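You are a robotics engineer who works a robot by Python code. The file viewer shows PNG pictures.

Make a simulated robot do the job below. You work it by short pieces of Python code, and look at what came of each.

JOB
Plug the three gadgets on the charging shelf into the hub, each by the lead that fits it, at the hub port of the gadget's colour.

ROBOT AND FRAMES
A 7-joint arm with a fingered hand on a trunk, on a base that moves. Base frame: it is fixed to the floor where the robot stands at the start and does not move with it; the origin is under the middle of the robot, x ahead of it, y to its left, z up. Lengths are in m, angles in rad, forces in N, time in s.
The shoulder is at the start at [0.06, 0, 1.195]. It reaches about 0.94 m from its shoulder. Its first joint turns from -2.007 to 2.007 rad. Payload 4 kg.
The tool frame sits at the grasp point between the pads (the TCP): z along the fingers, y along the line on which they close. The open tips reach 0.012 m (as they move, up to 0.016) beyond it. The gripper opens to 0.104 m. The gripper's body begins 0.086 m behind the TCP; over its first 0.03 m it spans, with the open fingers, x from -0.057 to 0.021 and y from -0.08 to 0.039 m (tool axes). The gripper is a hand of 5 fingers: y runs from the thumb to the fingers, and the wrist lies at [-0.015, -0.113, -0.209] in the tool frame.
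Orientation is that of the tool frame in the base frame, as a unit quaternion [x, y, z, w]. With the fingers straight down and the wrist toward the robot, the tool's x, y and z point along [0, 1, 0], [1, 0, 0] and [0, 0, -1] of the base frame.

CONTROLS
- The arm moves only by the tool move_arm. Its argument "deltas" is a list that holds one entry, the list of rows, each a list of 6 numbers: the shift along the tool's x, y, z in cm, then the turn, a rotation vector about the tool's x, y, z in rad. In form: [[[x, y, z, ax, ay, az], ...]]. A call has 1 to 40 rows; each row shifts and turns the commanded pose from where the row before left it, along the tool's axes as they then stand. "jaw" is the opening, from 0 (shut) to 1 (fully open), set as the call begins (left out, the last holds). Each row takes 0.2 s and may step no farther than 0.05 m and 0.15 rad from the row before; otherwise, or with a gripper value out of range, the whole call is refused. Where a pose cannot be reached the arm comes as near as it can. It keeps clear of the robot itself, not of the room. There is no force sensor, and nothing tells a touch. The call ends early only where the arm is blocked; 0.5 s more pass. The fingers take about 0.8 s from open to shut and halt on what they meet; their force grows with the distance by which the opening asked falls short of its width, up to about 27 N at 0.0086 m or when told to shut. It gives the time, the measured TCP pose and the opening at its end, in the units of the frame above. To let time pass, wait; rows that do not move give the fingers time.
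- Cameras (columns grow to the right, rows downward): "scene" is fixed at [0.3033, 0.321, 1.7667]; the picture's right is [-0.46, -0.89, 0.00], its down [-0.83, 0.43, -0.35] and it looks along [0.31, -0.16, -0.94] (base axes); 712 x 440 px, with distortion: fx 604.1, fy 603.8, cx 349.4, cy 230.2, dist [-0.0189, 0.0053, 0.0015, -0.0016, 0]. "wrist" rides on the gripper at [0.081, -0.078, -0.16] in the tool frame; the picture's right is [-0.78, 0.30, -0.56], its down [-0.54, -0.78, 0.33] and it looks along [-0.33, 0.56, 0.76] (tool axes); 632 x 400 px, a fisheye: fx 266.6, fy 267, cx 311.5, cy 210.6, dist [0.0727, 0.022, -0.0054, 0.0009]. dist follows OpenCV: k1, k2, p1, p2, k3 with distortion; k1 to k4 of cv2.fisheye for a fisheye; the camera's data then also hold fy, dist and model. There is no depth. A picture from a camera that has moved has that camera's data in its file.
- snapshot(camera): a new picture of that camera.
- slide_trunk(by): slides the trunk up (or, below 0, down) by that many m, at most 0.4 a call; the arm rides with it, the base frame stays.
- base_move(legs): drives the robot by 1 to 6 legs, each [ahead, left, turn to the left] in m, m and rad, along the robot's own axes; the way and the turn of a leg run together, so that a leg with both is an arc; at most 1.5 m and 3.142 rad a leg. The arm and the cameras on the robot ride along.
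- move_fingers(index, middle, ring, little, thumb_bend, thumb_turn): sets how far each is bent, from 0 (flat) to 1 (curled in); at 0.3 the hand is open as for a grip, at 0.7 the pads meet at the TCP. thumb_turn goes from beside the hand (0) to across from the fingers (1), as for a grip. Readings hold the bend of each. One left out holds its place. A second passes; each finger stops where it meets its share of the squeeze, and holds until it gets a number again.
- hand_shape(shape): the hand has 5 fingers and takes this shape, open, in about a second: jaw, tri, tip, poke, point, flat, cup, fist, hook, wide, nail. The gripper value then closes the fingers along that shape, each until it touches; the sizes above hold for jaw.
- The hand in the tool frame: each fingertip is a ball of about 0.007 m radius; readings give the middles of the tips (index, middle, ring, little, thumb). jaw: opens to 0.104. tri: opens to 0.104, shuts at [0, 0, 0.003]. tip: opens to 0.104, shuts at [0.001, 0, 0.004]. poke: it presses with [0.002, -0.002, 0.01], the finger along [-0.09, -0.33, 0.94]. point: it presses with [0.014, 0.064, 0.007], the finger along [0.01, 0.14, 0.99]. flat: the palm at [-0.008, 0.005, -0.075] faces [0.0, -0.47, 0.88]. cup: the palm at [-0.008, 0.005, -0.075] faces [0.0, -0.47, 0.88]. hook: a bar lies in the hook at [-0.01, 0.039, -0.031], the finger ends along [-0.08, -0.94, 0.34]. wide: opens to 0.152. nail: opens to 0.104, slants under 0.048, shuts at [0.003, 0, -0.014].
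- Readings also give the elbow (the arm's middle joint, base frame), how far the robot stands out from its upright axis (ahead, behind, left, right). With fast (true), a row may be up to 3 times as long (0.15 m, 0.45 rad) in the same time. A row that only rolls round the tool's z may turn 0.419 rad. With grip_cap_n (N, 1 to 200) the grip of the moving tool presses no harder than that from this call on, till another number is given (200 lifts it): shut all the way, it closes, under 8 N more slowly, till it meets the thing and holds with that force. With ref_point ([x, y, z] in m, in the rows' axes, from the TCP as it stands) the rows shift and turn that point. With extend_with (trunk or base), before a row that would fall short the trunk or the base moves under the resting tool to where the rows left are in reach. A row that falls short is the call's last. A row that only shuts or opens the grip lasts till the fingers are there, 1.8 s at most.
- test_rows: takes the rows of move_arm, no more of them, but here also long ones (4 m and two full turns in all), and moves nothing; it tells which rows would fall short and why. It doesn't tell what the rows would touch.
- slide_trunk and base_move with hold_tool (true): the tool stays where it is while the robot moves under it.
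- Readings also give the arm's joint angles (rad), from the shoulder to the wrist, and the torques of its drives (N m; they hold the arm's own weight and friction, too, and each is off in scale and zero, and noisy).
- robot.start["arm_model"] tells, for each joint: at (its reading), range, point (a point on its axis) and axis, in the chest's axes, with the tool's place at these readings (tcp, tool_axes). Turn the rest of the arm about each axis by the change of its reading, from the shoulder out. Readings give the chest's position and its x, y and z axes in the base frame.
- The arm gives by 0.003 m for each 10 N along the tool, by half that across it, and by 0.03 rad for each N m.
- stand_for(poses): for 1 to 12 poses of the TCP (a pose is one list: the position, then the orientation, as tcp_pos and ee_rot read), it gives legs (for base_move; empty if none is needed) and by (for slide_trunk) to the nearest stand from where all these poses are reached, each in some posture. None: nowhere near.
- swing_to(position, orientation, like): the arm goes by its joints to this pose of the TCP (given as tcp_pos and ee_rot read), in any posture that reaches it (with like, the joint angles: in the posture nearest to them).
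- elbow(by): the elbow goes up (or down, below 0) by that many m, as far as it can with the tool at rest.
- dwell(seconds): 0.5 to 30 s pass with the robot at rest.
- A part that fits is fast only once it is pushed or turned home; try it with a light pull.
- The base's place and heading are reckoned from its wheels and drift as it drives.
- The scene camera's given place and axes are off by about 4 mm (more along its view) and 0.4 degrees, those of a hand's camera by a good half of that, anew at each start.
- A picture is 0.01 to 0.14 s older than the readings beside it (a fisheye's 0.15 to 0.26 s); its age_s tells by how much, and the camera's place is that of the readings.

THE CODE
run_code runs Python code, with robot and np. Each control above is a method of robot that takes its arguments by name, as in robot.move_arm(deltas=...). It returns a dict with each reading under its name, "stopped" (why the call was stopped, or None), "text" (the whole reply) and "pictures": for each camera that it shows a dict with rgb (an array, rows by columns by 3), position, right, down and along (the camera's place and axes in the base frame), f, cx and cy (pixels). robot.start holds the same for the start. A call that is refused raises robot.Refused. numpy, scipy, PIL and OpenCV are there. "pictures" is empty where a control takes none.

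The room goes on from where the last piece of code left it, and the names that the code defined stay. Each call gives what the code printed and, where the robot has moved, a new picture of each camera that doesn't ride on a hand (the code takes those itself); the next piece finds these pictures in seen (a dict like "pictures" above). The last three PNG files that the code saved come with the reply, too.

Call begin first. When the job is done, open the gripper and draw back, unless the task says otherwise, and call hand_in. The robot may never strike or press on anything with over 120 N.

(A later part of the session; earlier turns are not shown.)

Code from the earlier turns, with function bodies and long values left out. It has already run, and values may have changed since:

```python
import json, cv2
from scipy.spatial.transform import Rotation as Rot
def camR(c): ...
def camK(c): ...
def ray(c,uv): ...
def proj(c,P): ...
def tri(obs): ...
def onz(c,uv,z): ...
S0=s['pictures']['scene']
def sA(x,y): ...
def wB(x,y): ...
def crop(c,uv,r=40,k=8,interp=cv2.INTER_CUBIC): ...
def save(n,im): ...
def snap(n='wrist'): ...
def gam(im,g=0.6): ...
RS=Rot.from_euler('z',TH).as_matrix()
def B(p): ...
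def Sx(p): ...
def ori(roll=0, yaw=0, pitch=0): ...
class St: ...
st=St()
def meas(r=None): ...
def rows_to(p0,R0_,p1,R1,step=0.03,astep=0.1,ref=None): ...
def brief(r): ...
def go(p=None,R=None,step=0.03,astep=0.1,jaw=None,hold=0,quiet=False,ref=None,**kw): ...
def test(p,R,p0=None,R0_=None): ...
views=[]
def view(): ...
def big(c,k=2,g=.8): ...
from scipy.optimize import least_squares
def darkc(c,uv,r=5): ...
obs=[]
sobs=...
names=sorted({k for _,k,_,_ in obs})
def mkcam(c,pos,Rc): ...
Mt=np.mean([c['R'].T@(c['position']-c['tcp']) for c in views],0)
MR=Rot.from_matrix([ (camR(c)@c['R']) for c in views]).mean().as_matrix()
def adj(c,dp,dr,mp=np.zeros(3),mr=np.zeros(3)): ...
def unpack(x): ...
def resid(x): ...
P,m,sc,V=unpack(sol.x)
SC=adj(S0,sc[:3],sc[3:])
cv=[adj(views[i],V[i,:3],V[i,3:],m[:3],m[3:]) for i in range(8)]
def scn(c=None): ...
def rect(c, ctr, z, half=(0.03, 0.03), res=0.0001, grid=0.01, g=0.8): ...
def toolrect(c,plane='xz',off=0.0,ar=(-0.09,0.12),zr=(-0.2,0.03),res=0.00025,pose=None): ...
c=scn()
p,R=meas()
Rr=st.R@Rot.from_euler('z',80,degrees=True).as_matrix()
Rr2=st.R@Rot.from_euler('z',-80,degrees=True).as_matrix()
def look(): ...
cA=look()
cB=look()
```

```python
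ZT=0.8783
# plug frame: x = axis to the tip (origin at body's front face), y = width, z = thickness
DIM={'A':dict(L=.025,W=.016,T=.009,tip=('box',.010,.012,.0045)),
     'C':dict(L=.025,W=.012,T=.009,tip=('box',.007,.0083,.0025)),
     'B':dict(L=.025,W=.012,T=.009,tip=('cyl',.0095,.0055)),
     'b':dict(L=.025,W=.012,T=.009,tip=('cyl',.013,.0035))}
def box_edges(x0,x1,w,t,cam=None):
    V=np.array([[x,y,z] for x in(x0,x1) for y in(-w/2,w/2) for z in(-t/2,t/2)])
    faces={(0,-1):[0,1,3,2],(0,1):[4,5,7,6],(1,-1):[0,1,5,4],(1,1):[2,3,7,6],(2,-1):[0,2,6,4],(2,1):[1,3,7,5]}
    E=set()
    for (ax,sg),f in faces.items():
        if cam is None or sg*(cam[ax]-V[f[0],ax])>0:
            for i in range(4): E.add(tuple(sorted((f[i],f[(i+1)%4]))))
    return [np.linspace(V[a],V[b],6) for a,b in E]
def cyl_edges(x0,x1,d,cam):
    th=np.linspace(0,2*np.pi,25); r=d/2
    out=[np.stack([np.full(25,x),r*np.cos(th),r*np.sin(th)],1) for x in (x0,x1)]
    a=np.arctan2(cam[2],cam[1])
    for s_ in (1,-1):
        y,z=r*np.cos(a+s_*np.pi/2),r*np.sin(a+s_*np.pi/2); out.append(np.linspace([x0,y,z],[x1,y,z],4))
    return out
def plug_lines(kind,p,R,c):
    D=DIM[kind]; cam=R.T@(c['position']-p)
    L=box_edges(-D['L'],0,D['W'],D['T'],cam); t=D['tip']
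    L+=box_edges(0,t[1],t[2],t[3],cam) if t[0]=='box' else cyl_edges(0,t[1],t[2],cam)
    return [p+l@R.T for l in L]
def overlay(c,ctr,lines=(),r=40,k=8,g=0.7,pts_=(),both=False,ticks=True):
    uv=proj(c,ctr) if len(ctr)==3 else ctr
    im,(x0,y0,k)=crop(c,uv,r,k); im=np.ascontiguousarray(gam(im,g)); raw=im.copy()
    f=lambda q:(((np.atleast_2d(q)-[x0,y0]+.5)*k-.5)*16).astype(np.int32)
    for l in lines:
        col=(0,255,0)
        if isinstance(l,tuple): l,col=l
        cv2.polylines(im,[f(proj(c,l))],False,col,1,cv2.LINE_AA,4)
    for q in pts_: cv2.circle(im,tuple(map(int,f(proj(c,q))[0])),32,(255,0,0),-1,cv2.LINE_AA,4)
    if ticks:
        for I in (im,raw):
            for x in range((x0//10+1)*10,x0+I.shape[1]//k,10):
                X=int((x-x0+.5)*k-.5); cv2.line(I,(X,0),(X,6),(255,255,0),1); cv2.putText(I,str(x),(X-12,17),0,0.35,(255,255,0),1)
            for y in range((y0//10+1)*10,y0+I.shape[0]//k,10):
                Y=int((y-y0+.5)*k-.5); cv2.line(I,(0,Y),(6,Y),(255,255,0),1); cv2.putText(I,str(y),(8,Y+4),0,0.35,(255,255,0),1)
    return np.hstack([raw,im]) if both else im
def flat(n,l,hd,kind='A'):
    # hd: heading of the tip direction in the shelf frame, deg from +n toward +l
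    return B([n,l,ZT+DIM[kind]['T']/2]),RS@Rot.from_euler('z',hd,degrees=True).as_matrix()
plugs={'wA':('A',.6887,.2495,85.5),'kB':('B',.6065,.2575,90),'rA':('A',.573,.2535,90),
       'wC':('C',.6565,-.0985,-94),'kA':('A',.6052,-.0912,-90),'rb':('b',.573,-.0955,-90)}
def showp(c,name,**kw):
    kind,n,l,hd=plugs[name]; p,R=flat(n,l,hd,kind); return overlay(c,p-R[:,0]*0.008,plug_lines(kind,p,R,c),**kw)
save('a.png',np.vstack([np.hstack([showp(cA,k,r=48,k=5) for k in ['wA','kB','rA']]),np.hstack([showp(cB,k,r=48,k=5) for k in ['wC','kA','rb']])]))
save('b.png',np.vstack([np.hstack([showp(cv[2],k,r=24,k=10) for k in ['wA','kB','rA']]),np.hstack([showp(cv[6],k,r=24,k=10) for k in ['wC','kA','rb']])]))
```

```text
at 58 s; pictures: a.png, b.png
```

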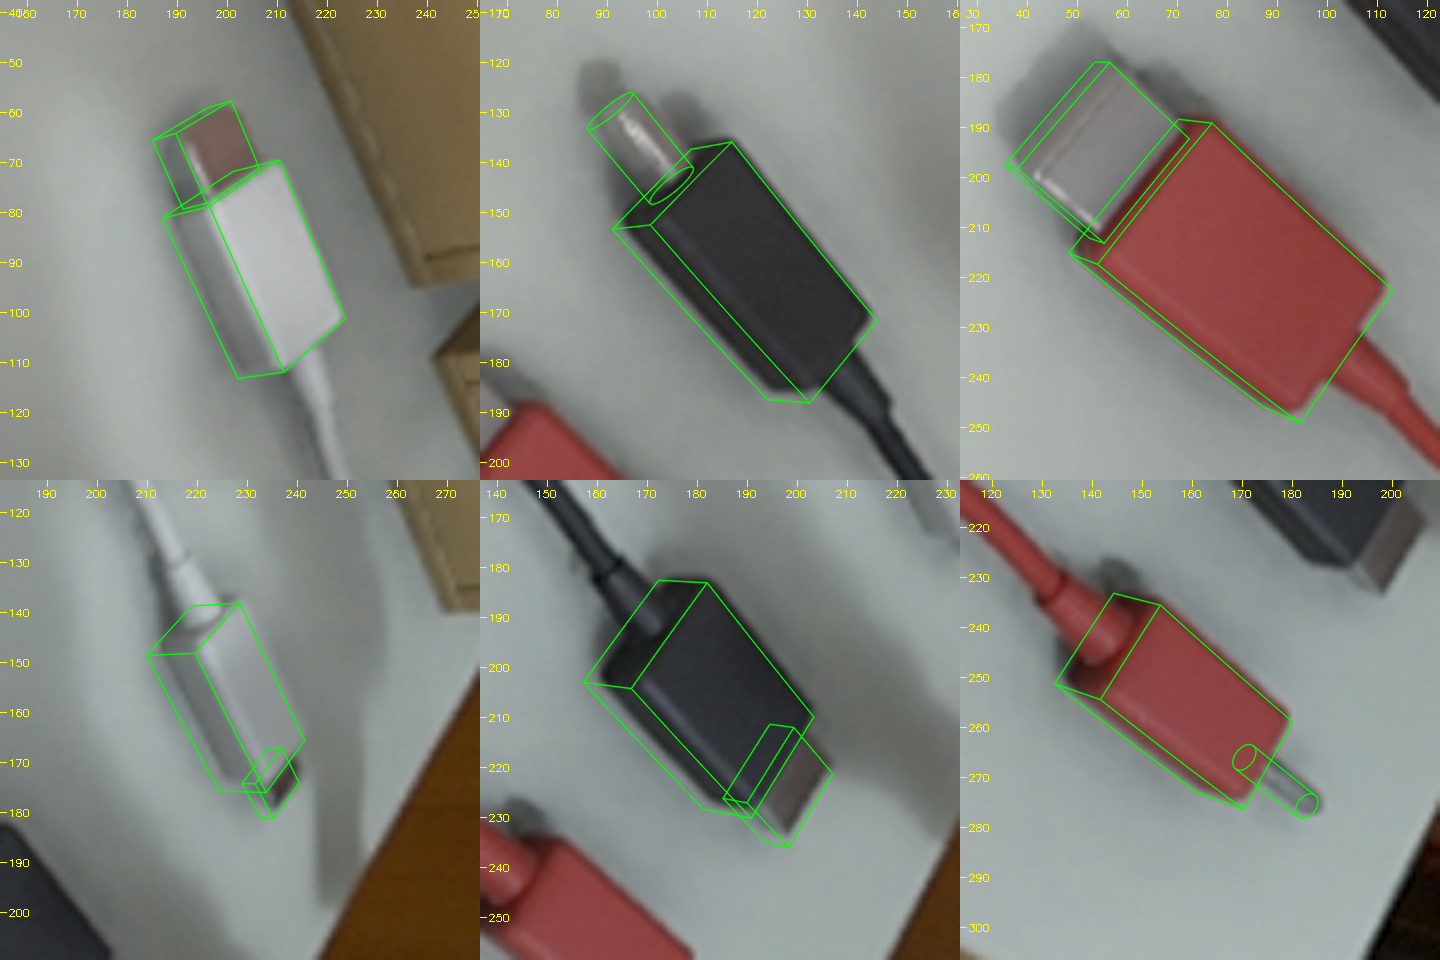

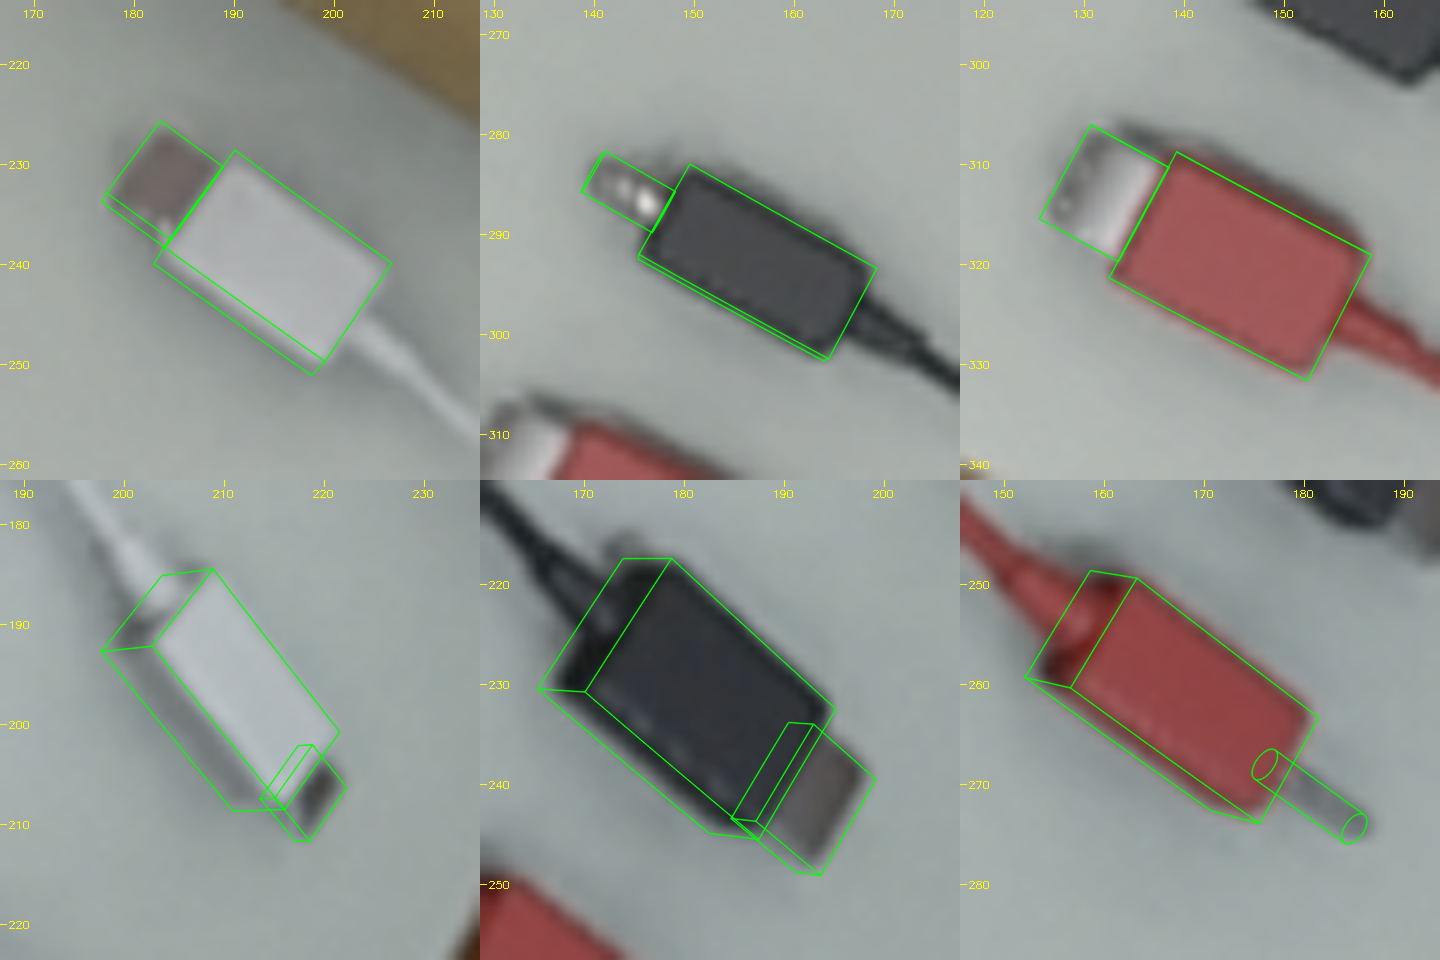

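```python
def at(q,R,ref): return np.array(q,float)-RS.T@R@np.array(ref,float)
def ball_lines(c,ctr,r=0.007):
    d=ctr-c['position']; d/=np.linalg.norm(d); a=np.cross(d,[0,0,1.]); a/=np.linalg.norm(a); b=np.cross(d,a); th=np.linspace(0,2*np.pi,33)
    return ctr+r*(np.outer(np.cos(th),a)+np.outer(np.sin(th),b))
def toolpose(c):
    # tool pose consistent with the (corrected) camera pose of this picture
    R=camR(c).T@MRc; return c['position']-R@Mtc,R
MRc=Rot.from_rotvec(m[3:]).as_matrix()@MR; Mtc=Mt+MR.T@m[:3]
def tip_lines(c,idx=(0,4)):
    p,R=toolpose(c); return [(ball_lines(c,p+R@c['tips'][i]),(255,0,255)) for i in idx]
go([0.62,-0.10,1.03],ori(roll=-30))
go([0.62,0.15,1.05],ori(),jaw=0.35)
Rp=ori(pitch=30); it=np.array(st.last['fingertips'][0]); print(st.last['fingertips'])
go(at([0.685,0.233,0.96],Rp,it),Rp)
go(at([0.7055,0.233,0.915],Rp,it),Rp)
c=look()
kind,n,l,hd=plugs['wA']; p,R=flat(n,l,hd)
save('a.png',overlay(c,(320,245),plug_lines('A',p,R,c)+tip_lines(c),r=(90,70),k=7))
p,R=toolpose(c); print([Sx(p+R@t) for t in c['tips']])
```

```text
tcp [ 0.6184 -0.0997  1.0287] err mm [-1.6  0.3 -1.3] rot err [ 0.08  0.05 -0.08] open 0.0166 q [-0.834, 0.738, -0.635, 1.756, -0.705, 0.138, 0.635] 
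tcp [0.618  0.1517 1.0496] err mm [-2.   1.7 -0.4] rot err [-0.25 -0.04 -0.24] open 0.0346 q [-0.784, 0.618, -0.154, 1.646, -0.442, 0.298, 0.738] 
[[0.0, 0.025, 0.0034], [-0.0095, -0.0049, -0.0469], [-0.0249, -0.0077, -0.0548], [-0.036, -0.0085, -0.0615], [0.0007, -0.0264, 0.0035]]
tcp [0.6606 0.2326 0.9503] err mm [-1.  -0.4 -0.1] rot err [ 0.13  0.07 -0.13] open 0.0347 q [-1.6, 1.445, -1.089, 1.634, 0.115, -0.291, 1.216] 
tcp [0.6791 0.2337 0.905 ] err mm [-3.   0.7 -0.4] rot err [ 0.1   0.16 -0.3 ] open 0.0349 q [-1.548, 1.578, -1.089, 1.513, 0.202, -0.278, 1.223] 
[array([0.7027, 0.2332, 0.9138]), array([0.6518, 0.2239, 0.9427]), array([0.6454, 0.2085, 0.9481]), array([0.6413, 0.1974, 0.9535]), array([0.6581, 0.2341, 0.8882])]
at 65 s; pictures: scene, a.png
```

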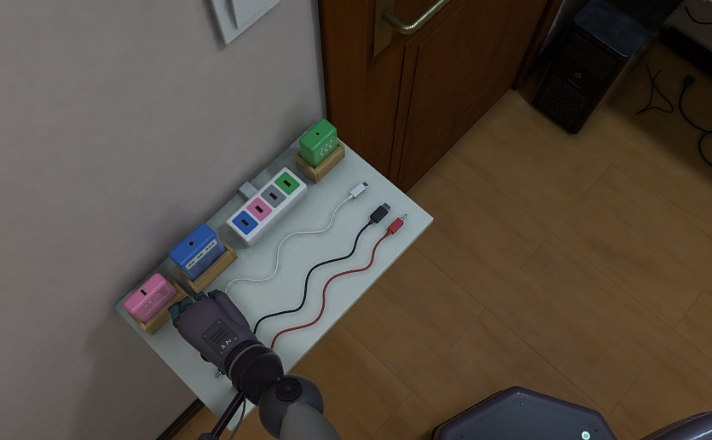

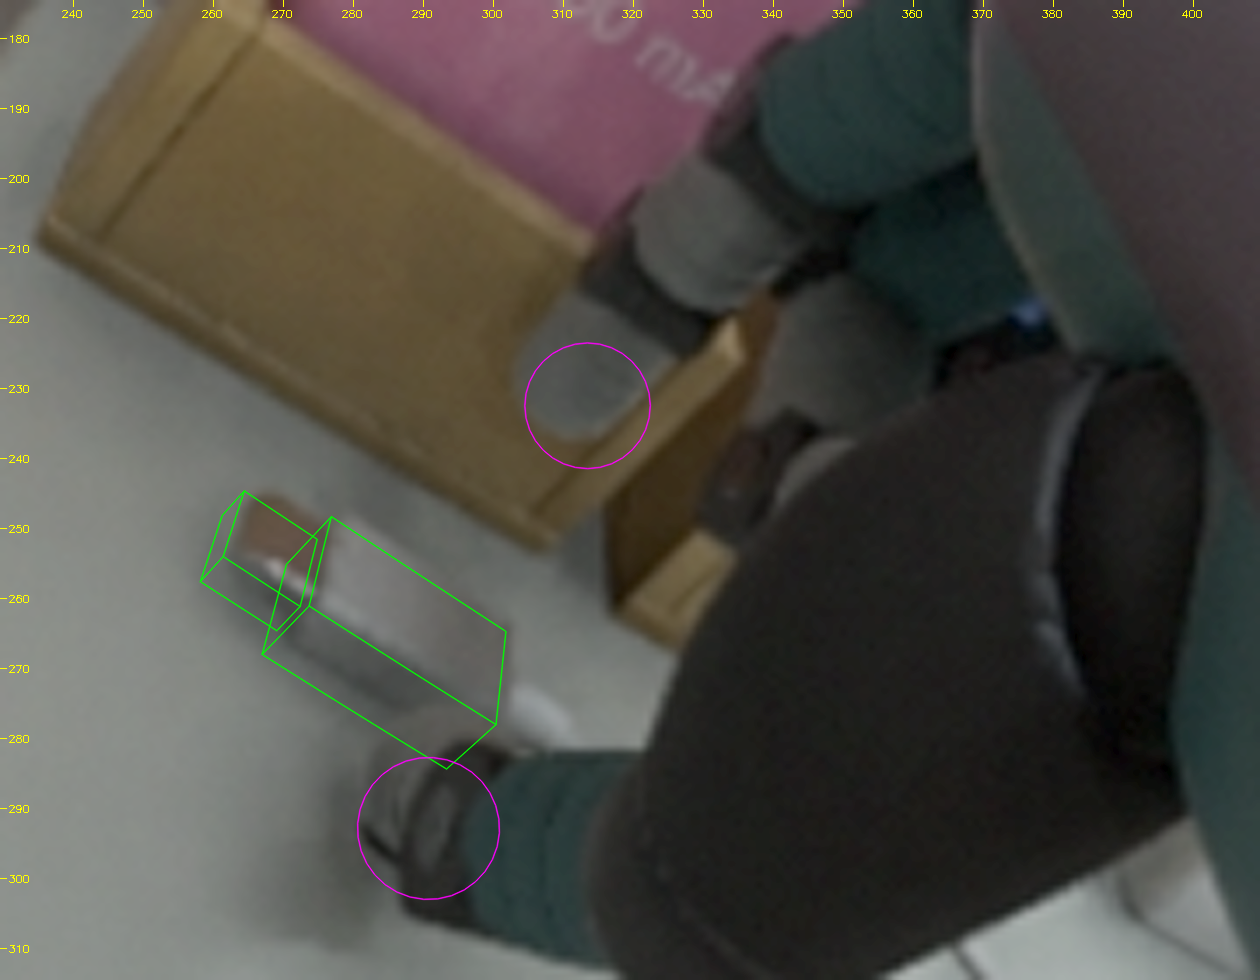

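```python
cP=c
go(Sx(st.p)+[-0.03,0,0.05])
go([0.60,0.16,1.00],ori(pitch=10))
cal=[]
for j in [1.0,0.6,0.2]:
    go(jaw=j,hold=5,quiet=True); cal.append(look())
ims=[]
for c in cal+[cB]:
    p,R=toolpose(c)
    ims.append(np.vstack([overlay(c,p+R@c['tips'][i],tip_lines(c),r=18,k=10,g=0.5) for i in (0,4)]))
    print(c['tips'][[0,4]])
save('a.png',np.hstack(ims))
```

```text
tcp [0.6511 0.2335 0.9539] err mm [-1.1  0.5 -1.5] rot err [ 0.13  0.07 -0.13] open 0.0337 q [-1.625, 1.424, -1.094, 1.67, 0.103, -0.295, 1.222] 
tcp [0.5979 0.159  0.9994] err mm [-2.1 -1.  -0.6] rot err [-0.04  0.13  0.16] open 0.0337 q [-1.255, 0.794, -0.686, 1.84, -0.469, -0.122, 1.068] 
[[ 0.0001  0.0568  0.0024]
 [ 0.0006 -0.0592  0.0025]]
[[-0.0001  0.0381  0.0029]
 [-0.0001 -0.0393  0.0031]]
[[-0.0002  0.0179  0.0039]
 [-0.0009 -0.0185  0.0036]]
[[-0.0004  0.016   0.0041]
 [-0.0005 -0.0167  0.003 ]]
at 75 s; pictures: scene, a.png
```

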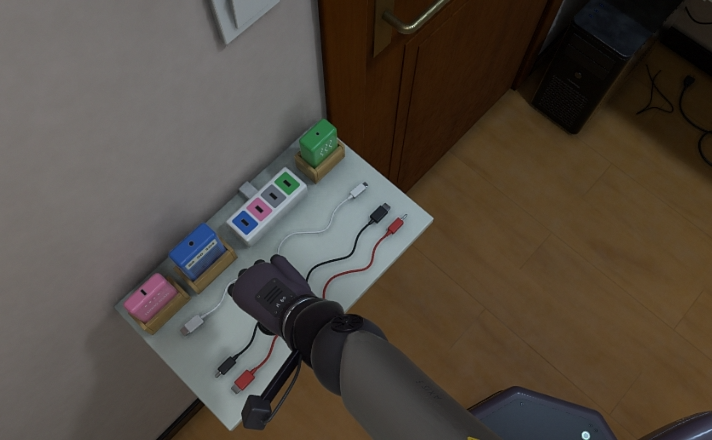

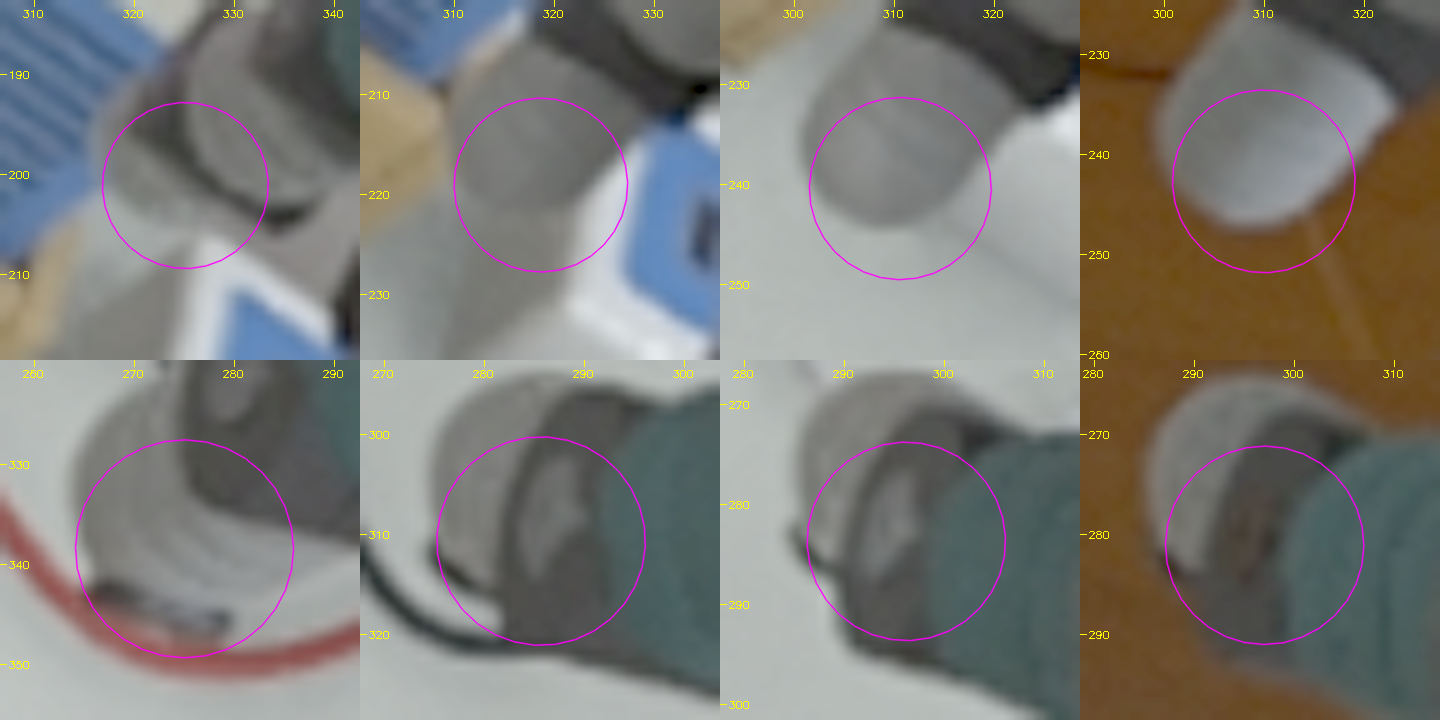

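```python
def raw_look():
    robot.dwell(seconds=0.5)
    c=dict(robot.snapshot(camera='wrist')['pictures']['wrist']); c['tcp'],c['R']=meas(); c['tips']=np.array(st.last['fingertips']); c['cmd']=(st.p.copy(),st.R.copy()); return c
new=[]
for p,R in [([0.66,-0.02,1.05],ori(yaw=-40)),([0.66,0.0,1.05],ori(yaw=40)),([0.68,-0.03,1.05],ori(pitch=30)),([0.68,-0.05,1.04],ori(roll=35)),([0.68,-0.05,1.04],ori(roll=15,yaw=-20,pitch=-10))]:
    go(p,R); new.append(raw_look())
views+=new
ims=[]
for i in range(8,len(views)):
    c=adj(views[i],np.zeros(3),np.zeros(3),m[:3],m[3:]); row=[]
    for k in ['pport','bport','hb','hp','hgr','hg','gport']:
        uv=proj(c,P[k]); row.append(overlay(c,P[k],r=14,k=6,pts_=[P[k]],ticks=False))
    ims.append(np.hstack(row))
save('a.png',np.vstack(ims))
```

```text
tcp [ 0.6592 -0.0197  1.0486] err mm [-0.8  0.3 -1.4] rot err [0.08 0.14 0.28] open 0.0199 q [-0.759, 0.735, -0.452, 1.506, -0.339, 0.525, 1.1] 
tcp [ 0.6581 -0.0009  1.0511] err mm [-1.9 -0.9  1.1] rot err [-0.04 -0.25 -0.05] open 0.0199 q [0.326, 0.929, 0.89, 1.422, -0.353, 0.565, -0.634] 
tcp [ 0.6796 -0.0299  1.0493] err mm [-0.4  0.1 -0.7] rot err [0.02 0.17 0.01] open 0.0199 q [0.051, 0.73, 0.407, 1.859, 0.07, -0.569, -0.332] 
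tcp [ 0.6807 -0.0507  1.0392] err mm [ 0.7 -0.7 -0.8] rot err [-0.19  0.09 -0.15] open 0.0199 q [0.536, 1.094, 0.962, 1.415, -0.147, 0.428, -0.161] 
tcp [ 0.6808 -0.0509  1.0389] err mm [ 0.8 -0.9 -1.1] rot err [ 0.13  0.05 -0.01] open 0.0199 q [0.005, 0.773, 0.325, 1.412, -0.23, 0.473, 0.469]
at 90 s; pictures: scene, a.png
```

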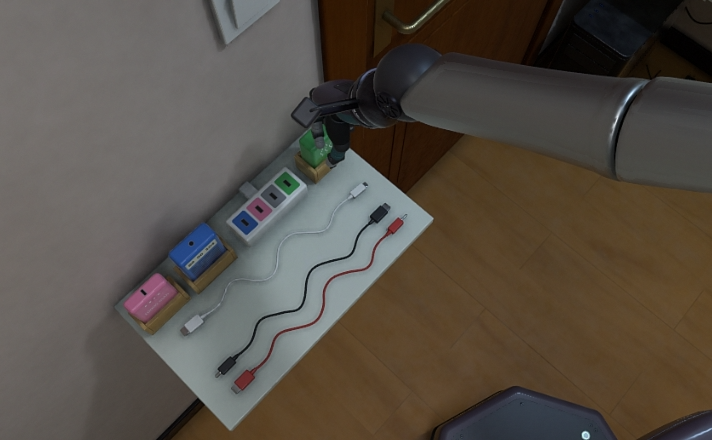

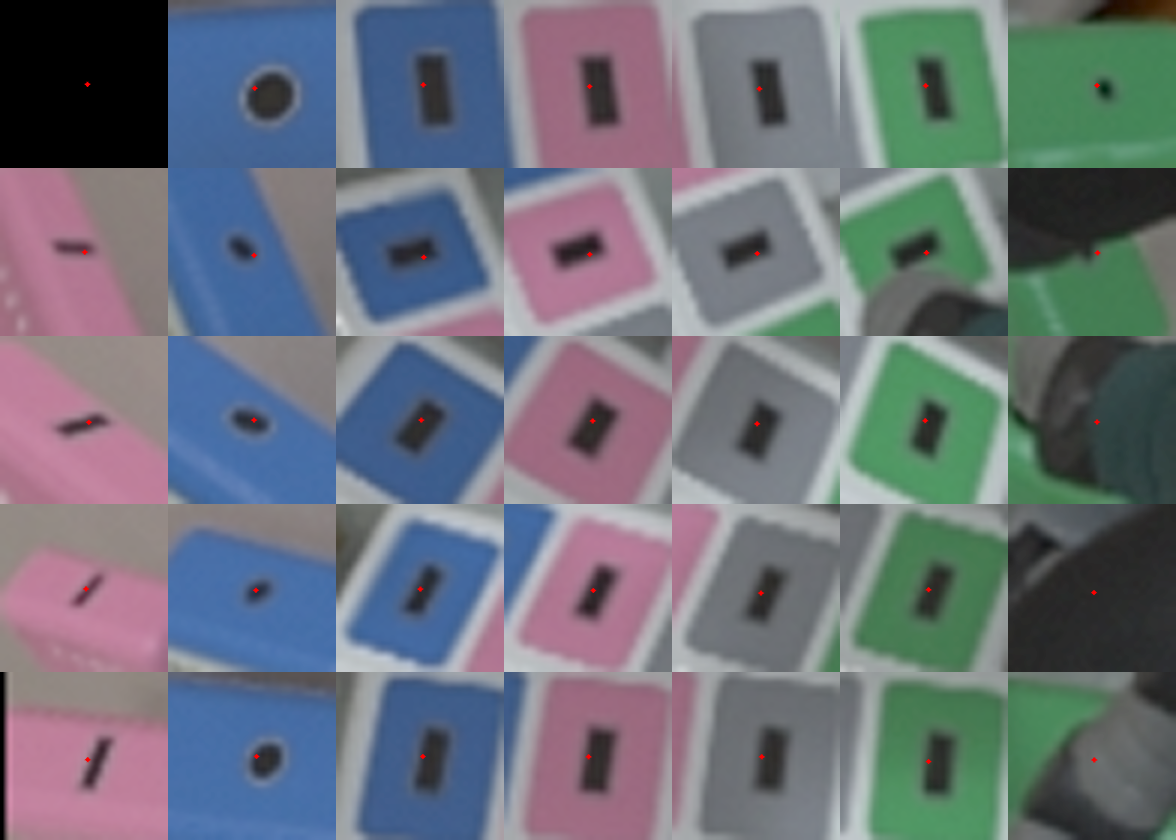

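```python
vis={8:['bport','hb','hp','hgr','hg','gport'],9:['pport','bport','hb','hp','hgr'],10:['pport','bport','hb','hp','hgr','hg'],11:['pport','bport','hb','hp','hgr','hg'],12:['pport','bport','hb','hp','hgr','hg']}
obs=[o for o in obs if o[0]<8]
for i,ks in vis.items():
    c=adj(views[i],np.zeros(3),np.zeros(3),m[:3],m[3:])
    for k in ks: obs.append((i,k,darkc(views[i],proj(c,P[k]),8 if (k[0]=='h' and i in(8,12)) or (i,k)==(8,'bport') else (6 if k[0]=='h' or k=='pport' else 4)),1.0))
NV=len(views)
Mt=np.mean([c['R'].T@(c['position']-c['tcp']) for c in views],0)
MR=Rot.from_matrix([ (camR(c)@c['R']) for c in views]).mean().as_matrix()
print(Mt)
tipobs=[(cal[0]['tips'][0],(323.9,196.6)),(cal[1]['tips'][0],(317.6,214.0)),(cal[2]['tips'][0],(309.5,235.4)),(cB['tips'][0],(308.3,238.1)),
        (cal[1]['tips'][4],(284.7,304.6)),(cal[2]['tips'][4],(295.3,277.3)),(cB['tips'][4],(295.5,274.5)),(cal[0]['tips'][4],(274.8,332.5))]
def toolcam(mm): return adj(mkcam(views[0],Mt,MR),np.zeros(3),np.zeros(3),mm[:3],mm[3:])
def resid(x,wt):
    P,m,sc,V=unpack(x); out=[]
    cs=[adj(views[i],V[i,:3],V[i,3:],m[:3],m[3:]) for i in range(NV)]
    for i,k,uv,w in obs: out+=list((proj(cs[i],P[k])-uv)*w/0.15)
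    cS=adj(S0,sc[:3],sc[3:])
    for k,uv in sobs.items(): out+=list((proj(cS,P[k])-uv)/(0.5 if k[0]=='c' else 0.2))
    ct=toolcam(m)
    for t,uv in tipobs: out+=list(wt*(proj(ct,t)-uv)/0.8)
    out+=list(m[:3]/0.003)+list(m[3:]/0.005)+list(sc[:3]/0.005)+list(sc[3:]/0.007)+list((V[:,:3]/0.0007).ravel())+list((V[:,3:]/0.002).ravel())
    return np.array(out)
for wt in (0,1):
    x0=np.concatenate([P[k] for k in names]+[np.zeros(12+6*NV)])
    sol=least_squares(resid,x0,x_scale=0.001,args=(wt,)); P2,m2,sc2,V2=unpack(sol.x)
    print(wt,np.sum(sol.fun**2),len(sol.fun),m2,sc2); print([np.round(proj(toolcam(m2),t)-uv,1).tolist() for t,uv in tipobs])
    for k in names: print(k,Sx(P2[k]))
```

```text
[ 0.0816 -0.0783 -0.1586]
0 308.1512435097186 300 [ 0.0015  0.0024 -0.0004  0.0061  0.0001  0.0034] [-0.0022  0.0023  0.0026  0.0055  0.0014 -0.0008]
[[1.9, 0.4], [1.8, 0.8], [1.8, 0.5], [2.4, 0.1], [1.8, 1.0], [1.7, 1.5], [2.3, 1.7], [0.9, 0.7]]
bport [0.7347 0.1618 0.9882]
cBL [0.7924 0.3016 0.8775]
cFL [0.5359 0.3021 0.8796]
cFR [ 0.5345 -0.1368  0.8774]
gport [ 0.735  -0.0844  0.9716]
hb [0.7346 0.0789 0.9108]
hg [ 0.7349 -0.0114  0.9103]
hgr [0.7347 0.0188 0.9105]
hp [0.7346 0.0488 0.9107]
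pport [0.7349 0.2514 0.9769]
sw1 [ 0.788  -0.093   1.2085]
sw2 [ 0.788  -0.0921  1.2907]
1 319.125261855392 300 [ 0.0027  0.0028 -0.0009  0.0065 -0.      0.0027] [-0.0022  0.0016  0.0033  0.0056  0.0014 -0.0016]
[[0.4, -0.1], [0.3, 0.2], [0.3, -0.2], [0.8, -0.6], [0.1, 0.1], [0.0, 0.7], [0.6, 0.9], [-0.8, -0.3]]
bport [0.7344 0.1609 0.9892]
cBL [0.7922 0.3007 0.8786]
cFL [0.5358 0.3014 0.8806]
cFR [ 0.534  -0.1374  0.8784]
gport [ 0.7344 -0.0851  0.9727]
hb [0.7342 0.0781 0.9119]
hg [ 0.7344 -0.0121  0.9114]
hgr [0.7343 0.018  0.9116]
hp [0.7342 0.0481 0.9118]
pport [0.7347 0.2505 0.9779]
sw1 [ 0.7873 -0.0937  1.2094]
sw2 [ 0.7872 -0.0927  1.2915]
at 90 s; pictures: none, as the robot has not moved
```

```python
P,m,sc,V=P2,m2,sc2,V2
SC=adj(S0,sc[:3],sc[3:])
cv=[adj(views[i],V[i,:3],V[i,3:],m[:3],m[3:]) for i in range(NV)]
MRc=Rot.from_rotvec(m[3:]).as_matrix()@MR; Mtc=Mt+MR.T@m[:3]
PS={k:Sx(v) for k,v in P.items()}
for k in ['hb','hp','hgr','hg']: PS[k][0]=0.7343; PS[k][2]=0.9117
ZT=0.8785
plugs={k:(v[0],v[1]-0.004,v[2]-0.002,v[3]) for k,v in plugs.items()}
BOX={'wall':(0.794,1.0,-1,1,0,2),'shelf':(0.534,0.794,-0.1374,0.3014,0.86,ZT),'hub':(0.714,0.755,-0.029,0.095,ZT,0.9117),
'blue':(0.7195,0.7495,0.127,0.195,ZT,0.9892),'pink':(0.7235,0.7455,0.2205,0.2805,ZT,0.9779),'green':(0.7195,0.7495,-0.108,-0.062,ZT,0.9727),
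'cb':(0.711,0.758,0.119,0.203,ZT,0.914),'cp':(0.715,0.754,0.212,0.289,ZT,0.914),'cg':(0.711,0.758,-0.116,-0.054,ZT,0.914)}
def box_lines(b,c):
    ctr=np.array([(b[0]+b[1])/2,(b[2]+b[3])/2,(b[4]+b[5])/2]); cam=Sx(c['position'])-ctr
    return [(l+ctr)@RS.T for l in box_edges(-(b[1]-b[0])/2,(b[1]-b[0])/2,b[3]-b[2],b[5]-b[4],cam)]
def allbox(c): return sum([box_lines(b,c) for k,b in BOX.items() if k not in('wall','shelf')],[])
save('a.png',overlay(cv[0],(180,150),allbox(cv[0]),r=(135,115),k=5))
save('b.png',np.vstack([np.hstack([rect(cv[i],PS[k][:2],PS[k][2],(0.012,0.012),0.00006,grid=0.005) for i,k in [(12,'pport'),(8,'bport'),(8,'gport')]]),np.hstack([rect(cv[i],PS[k][:2],PS[k][2],(0.012,0.012),0.00006,grid=0.005) for i,k in [(8,'hb'),(8,'hp'),(8,'hg')]])]))
```

```text
at 90 s; pictures: a.png, b.png
```

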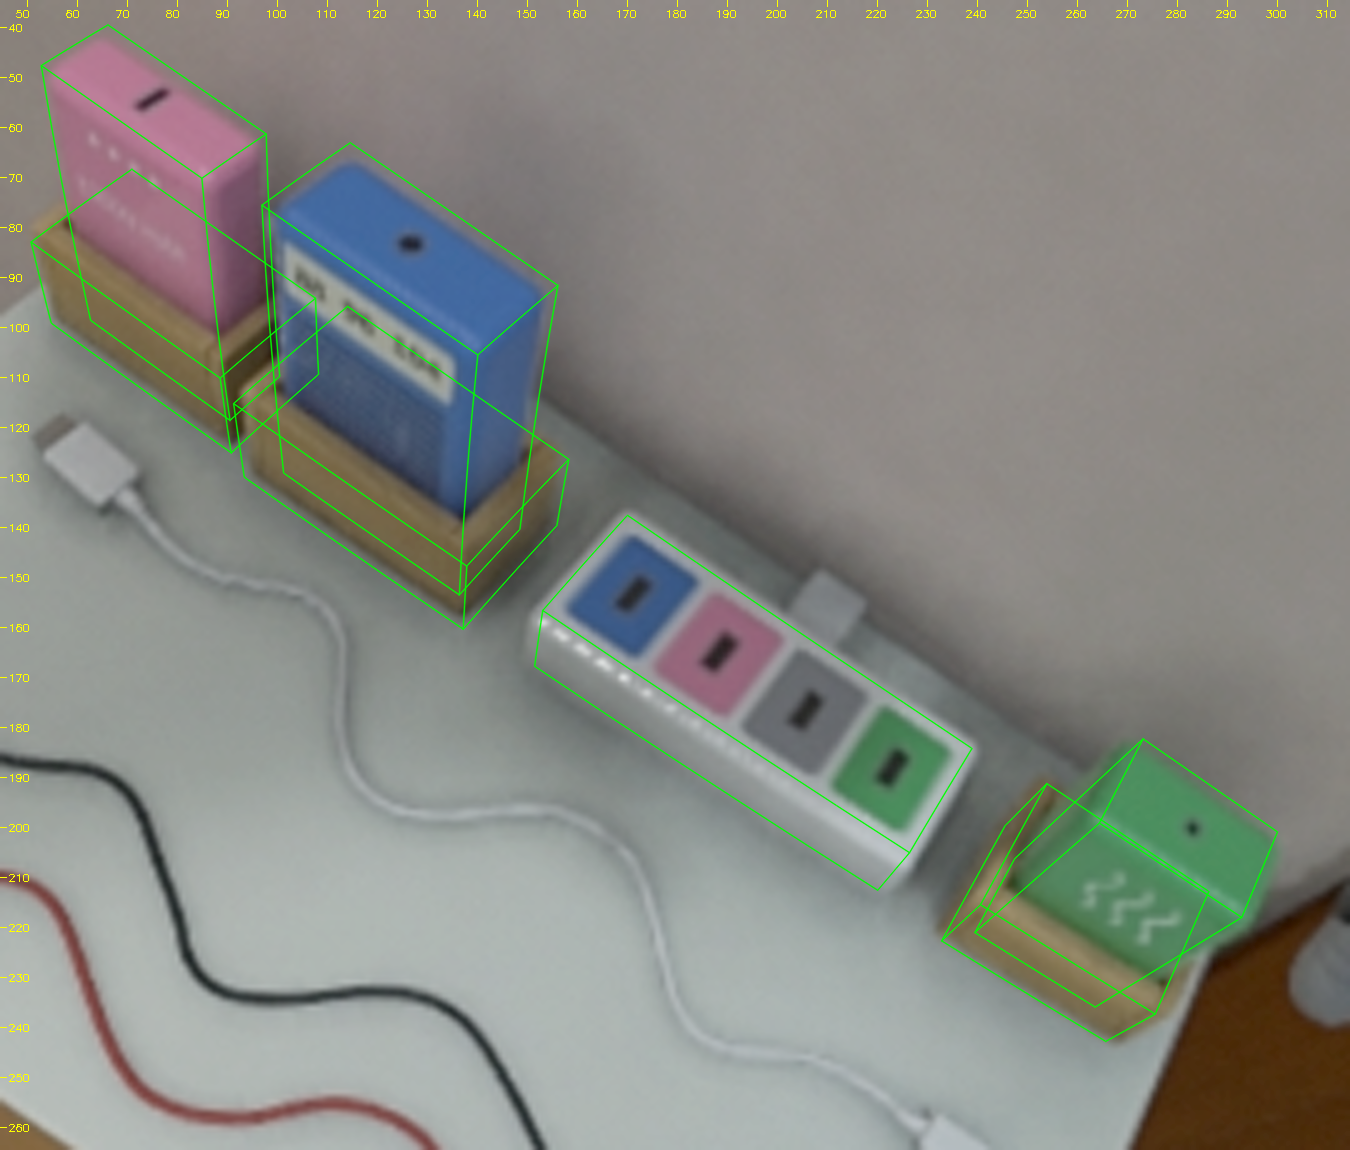

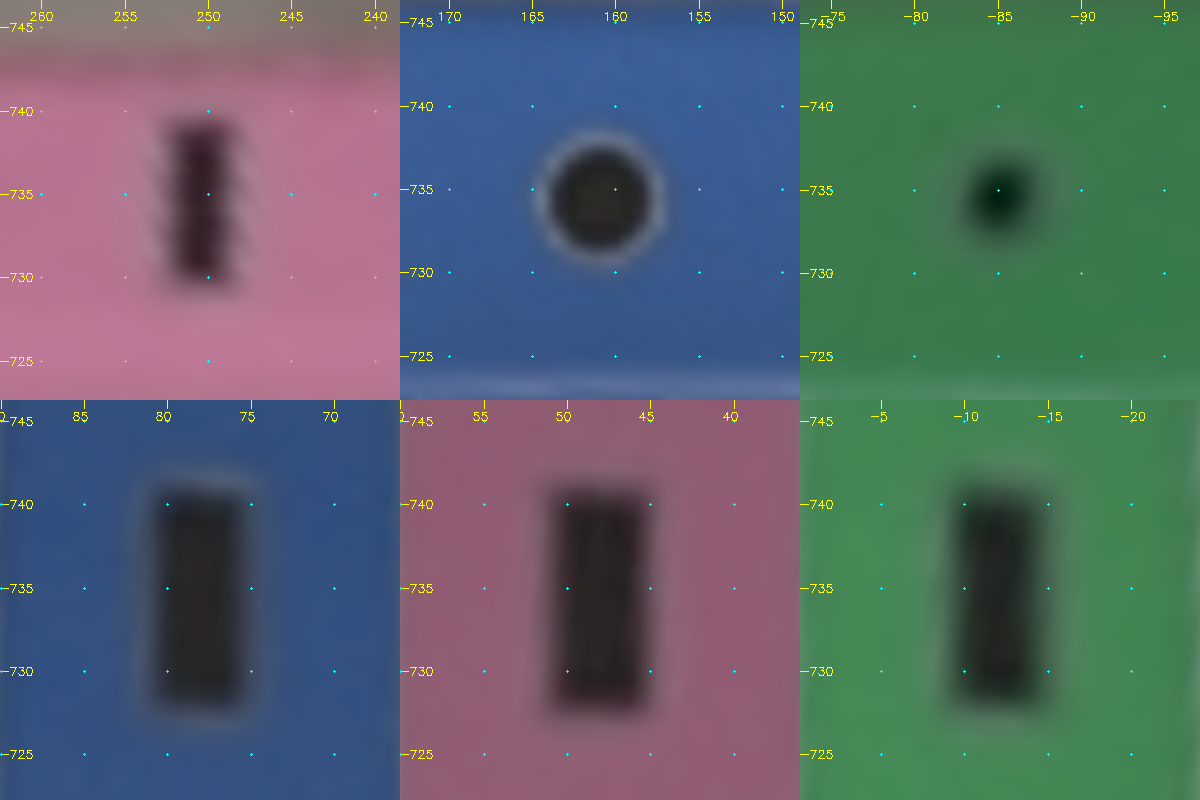

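```python
BOX.update(hub=(0.711,0.757,-0.031,0.097,ZT,0.9117),green=(0.717,0.752,-0.109,-0.061,ZT,0.9727),blue=(0.7195,0.7495,0.128,0.194,ZT,0.9892),
 cb=(0.712,0.757,0.120,0.202,ZT,0.922),cp=(0.715,0.754,0.212,0.289,ZT,0.922),cg=(0.709,0.760,-0.117,-0.053,ZT,0.922),switch=(0.78,0.8,-0.095,-0.005,1.205,1.295))
HAND={'idip':((0.002,0.028,-0.007),.008),'ipip':((0.005,0.037,-0.028),.009),'iprox':((0.009,0.033,-0.052),.009),'imcp':((0.012,0.028,-0.075),.011),
'mpip':((-0.013,0.031,-0.027),.010),'mdip':((-0.01,0.003,-0.028),.009),'rpip':((-0.031,0.028,-0.034),.010),'rdip':((-0.027,0.003,-0.035),.009),
'lpip':((-0.047,0.022,-0.046),.009),'ldip':((-0.04,0.002,-0.046),.008),'lmcp':((-0.049,0.022,-0.077),.010),'mmcp':((-0.012,0.031,-0.077),.011),
'palm1':((0.005,0.0,-0.092),.018),'palm2':((-0.04,0.0,-0.092),.018),'tip_':((0,-0.033,-0.015),.009),'tmcp':((0.003,-0.045,-0.05),.015),'tbase':((0.005,-0.035,-0.09),.02),
'w1':((-0.015,-0.05,-0.125),.035),'w2':((-0.015,-0.08,-0.165),.04),'w3':((-0.015,-0.113,-0.209),.055),'cam':((0.086,-0.085,-0.168),.03)}
def clear(p,R,n=3,tips=False):
    out=[]; H=dict(HAND)
    if tips: H.update(it=(st.last['fingertips'][0],.007),tt=(st.last['fingertips'][4],.0075))
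    for k,(q,r) in H.items():
        w=np.array(p)+RS.T@R@np.array(q)
        for bn,b in BOX.items():
            lo=np.array(b[0::2]);hi=np.array(b[1::2]); d=np.linalg.norm(np.maximum(0,np.maximum(lo-w,w-hi)))-r
            out.append((round(d*1000,1),k,bn))
    return [(float(a),b,c) for a,b,c in sorted(out)[:n]]
def pathclear(p1,R1,p0=None,R0_=None):
    p0=Sx(st.p) if p0 is None else np.array(p0); R0_=st.R if R0_ is None else R0_
    rv=Rot.from_matrix(R0_.T@R1).as_rotvec()
    return min(clear(p0+(np.array(p1)-p0)*t,R0_@Rot.from_rotvec(rv*t).as_matrix(),1)[0] for t in np.linspace(0,1,15))
def sgo(p,R=None,minc=2,**kw):
    R=st.R if R is None else R; pc=pathclear(p,R)
    if pc[0]<minc: raise RuntimeError('clearance %s'%(pc,))
    return go(p,R,**kw)
sgo([0.64,0.05,1.06],ori())
sgo([0.63,0.21,1.00],ori(pitch=25))
st.last=robot.hand_shape(shape='poke'); print(st.last['fingertips'])
Rp=ori(pitch=30); it=np.array(st.last['fingertips'][0])
print(clear(at([0.7025,0.231,0.888],Rp,it),Rp,6))
sgo(at([0.69,0.231,0.95],Rp,it),Rp)
sgo(at([0.7025,0.231,0.905],Rp,it),Rp,minc=-5)
c=look()
kind,n,l,hd=plugs['wA']; p,R=flat(n,l,hd)
save('a.png',overlay(c,(320,245),plug_lines('A',p,R,c)+tip_lines(c)+allbox(c),r=(90,70),k=7))
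p,R=toolpose(c); print([Sx(p+R@t) for t in c['tips']])
```

```text
tcp [0.6407 0.0519 1.0593] err mm [ 0.7  1.9 -0.7] rot err [ 0.32 -0.05 -0.08] open 0.0199 q [-0.347, 0.597, 0.138, 1.642, -0.482, 0.29, 0.52] 
tcp [0.6292 0.2106 1.0001] err mm [-0.8  0.6  0.1] rot err [ 0.12  0.39 -0.26] open 0.0199 q [-1.566, 1.138, -0.998, 1.78, -0.044, -0.276, 1.079] 
[[0.0013, 0.0021, 0.0034], [-0.009, -0.0037, -0.042], [-0.0251, -0.0066, -0.0495], [-0.039, -0.0076, -0.0564], [0.0144, 0.0024, -0.0372]]
[(-8.0, 'idip', 'cp'), (-4.2, 'idip', 'pink'), (-2.7, 'mpip', 'cp'), (-2.5, 'ipip', 'pink'), (-1.1, 'tip_', 'shelf'), (1.6, 'ipip', 'cp')]
tcp [0.6858 0.2289 0.9521] err mm [-0.7 -0.8  0.2] rot err [-0.09  0.19 -0.19] open 0.0 q [-1.515, 1.421, -1.052, 1.553, 0.15, -0.278, 1.115] 
tcp [0.6997 0.23   0.9063] err mm [ 0.7  0.3 -0.6] rot err [-0.01  0.08 -0.24] open 0.0 q [-1.482, 1.552, -1.059, 1.456, 0.239, -0.271, 1.124] 
[array([0.7012, 0.2331, 0.904 ]), array([0.6719, 0.2212, 0.9449]), array([0.6646, 0.2057, 0.9505]), array([0.66  , 0.194 , 0.9546]), array([0.6755, 0.2365, 0.9404])]
at 99 s; pictures: scene, a.png
```

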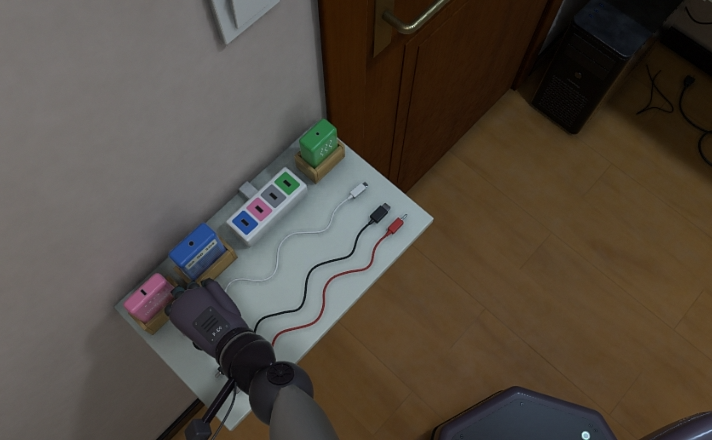

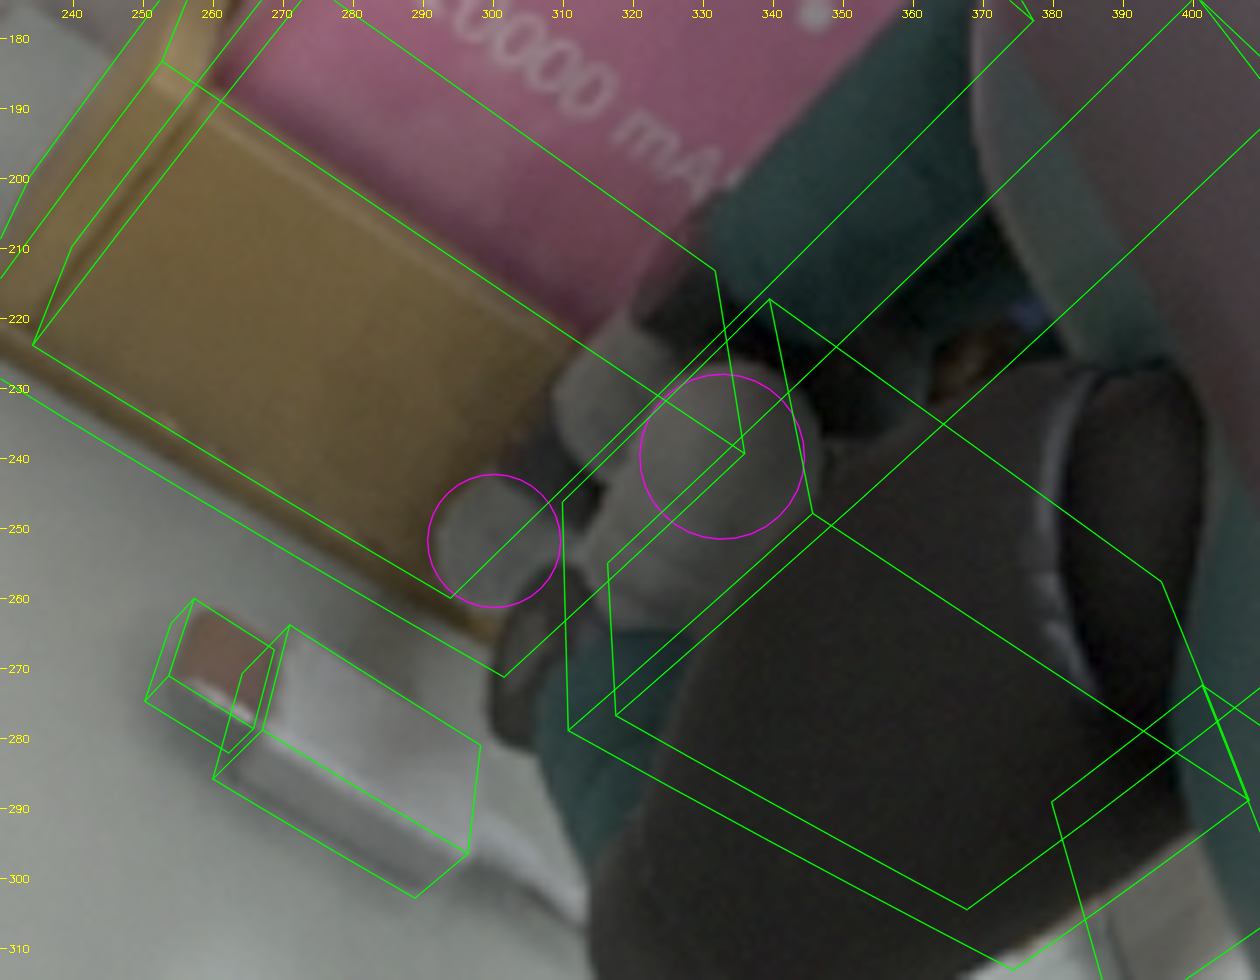

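```python
Rp=ori(pitch=37)
go(at([0.7008,0.231,0.903],Rp,it),Rp)
go(at([0.7008,0.231,0.8868],Rp,it),Rp,step=0.005)
c1=look(); p,R=toolpose(c1); print(Sx(p+R@c1['tips'][0]))
go(at([0.685,0.231,0.8868],Rp,it),Rp,step=0.004)
c2=look()
kind,n,l,hd=plugs['wA']; p,R=flat(n,l,hd)
save('a.png',np.hstack([overlay(c,(300,260),plug_lines('A',p,R,c)+tip_lines(c),r=(60,50),k=6) for c in (c1,c2)]))
```

```text
tcp [0.6982 0.2311 0.9051] err mm [1.2 1.4 0.6] rot err [ 0.11 -0.15 -0.1 ] open 0.0 q [-1.58, 1.74, -1.206, 1.475, 0.438, -0.291, 1.189] 
tcp [0.6966 0.2292 0.8894] err mm [-0.5 -0.5  1.1] rot err [ 0.06  0.04 -0.38] open 0.0 q [-1.581, 1.791, -1.216, 1.45, 0.485, -0.279, 1.19] 
[0.6988 0.2329 0.8863]
tcp [0.6829 0.2291 0.8891] err mm [ 1.7 -0.6  0.8] rot err [ 0.01 -0.13 -0.3 ] open 0.0 q [-1.623, 1.789, -1.201, 1.504, 0.496, -0.295, 1.192]
at 103 s; pictures: scene, a.png
```

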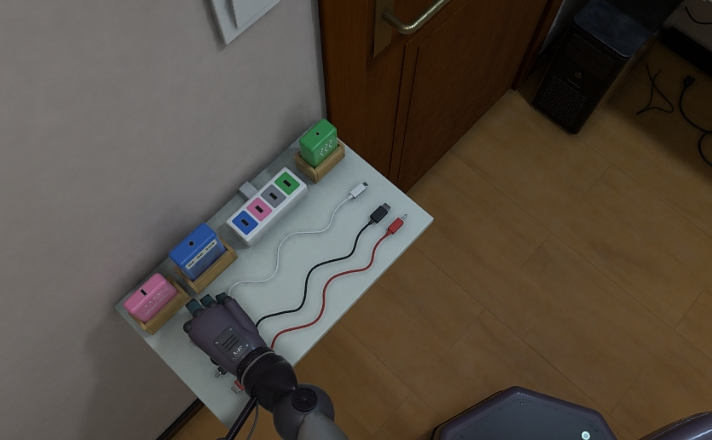

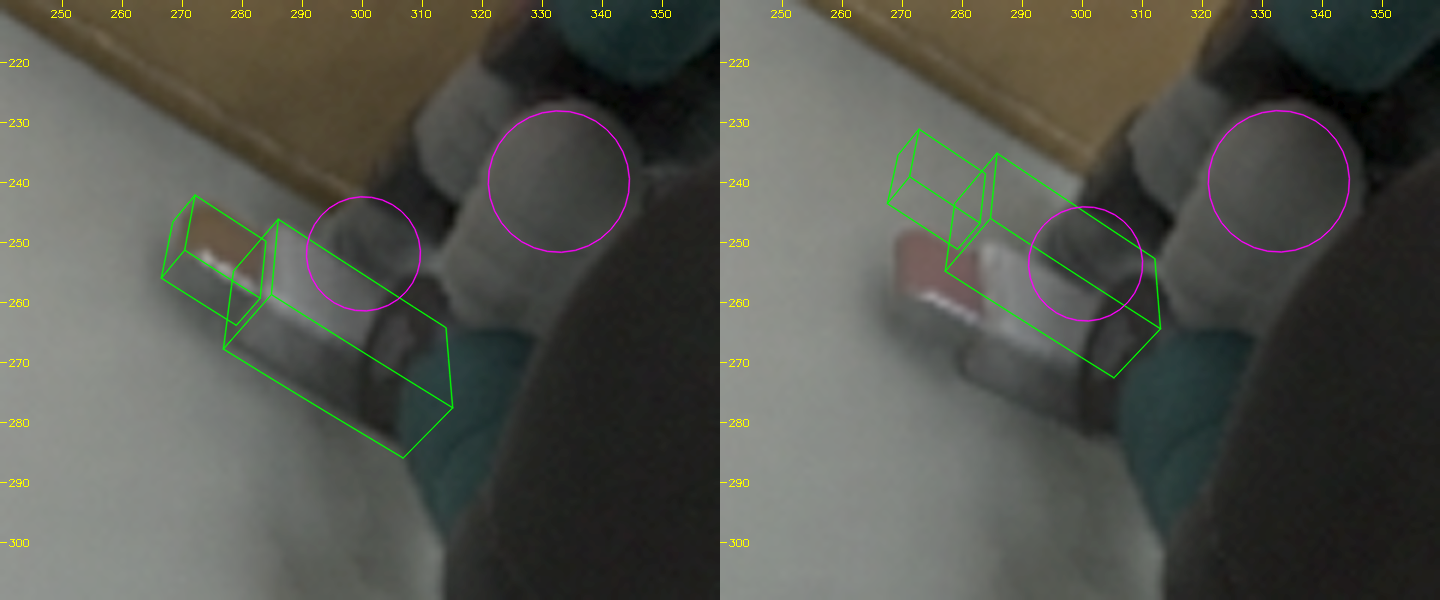

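```python
go(at([0.668,0.231,0.8868],Rp,it),Rp,step=0.004)
go(at([0.672,0.231,0.8875],Rp,it),Rp,step=0.004)
go(at([0.668,0.231,0.95],Rp,it),Rp)
sgo([0.63,0.19,0.97],ori(roll=0))
st.last=robot.hand_shape(shape='tip'); go(jaw=0.3,hold=3)
c=look()
save('a.png',rect(c,(0.635,0.22),ZT+0.009,(0.08,0.06),0.00016))
```

```text
tcp [0.6644 0.2293 0.8898] err mm [ 0.1 -0.4  1.5] rot err [ 0.07 -0.22 -0.28] open 0.0 q [-1.669, 1.785, -1.187, 1.56, 0.508, -0.309, 1.194] 
tcp [0.6683 0.2303 0.889 ] err mm [0.  0.6 0. ] rot err [ 0.1  -0.07 -0.27] open 0.0 q [-1.658, 1.784, -1.187, 1.55, 0.504, -0.307, 1.19] 
tcp [0.6637 0.2284 0.951 ] err mm [-0.5 -1.3 -0.5] rot err [ 0.16  0.02 -0.18] open 0.0 q [-1.663, 1.614, -1.175, 1.641, 0.365, -0.337, 1.175] 
tcp [0.6292 0.1893 0.9697] err mm [-0.8 -0.7 -0.3] rot err [-0.07  0.09 -0.14] open 0.0 q [-0.927, 0.85, -0.274, 1.559, -0.421, 0.18, 0.867] 
tcp [0.6293 0.1889 0.9695] err mm [-0.7 -1.1 -0.5] rot err [ 0.03  0.16 -0.33] open 0.0303 q [-0.925, 0.85, -0.272, 1.559, -0.421, 0.18, 0.866]
at 113 s; pictures: scene, a.png
```

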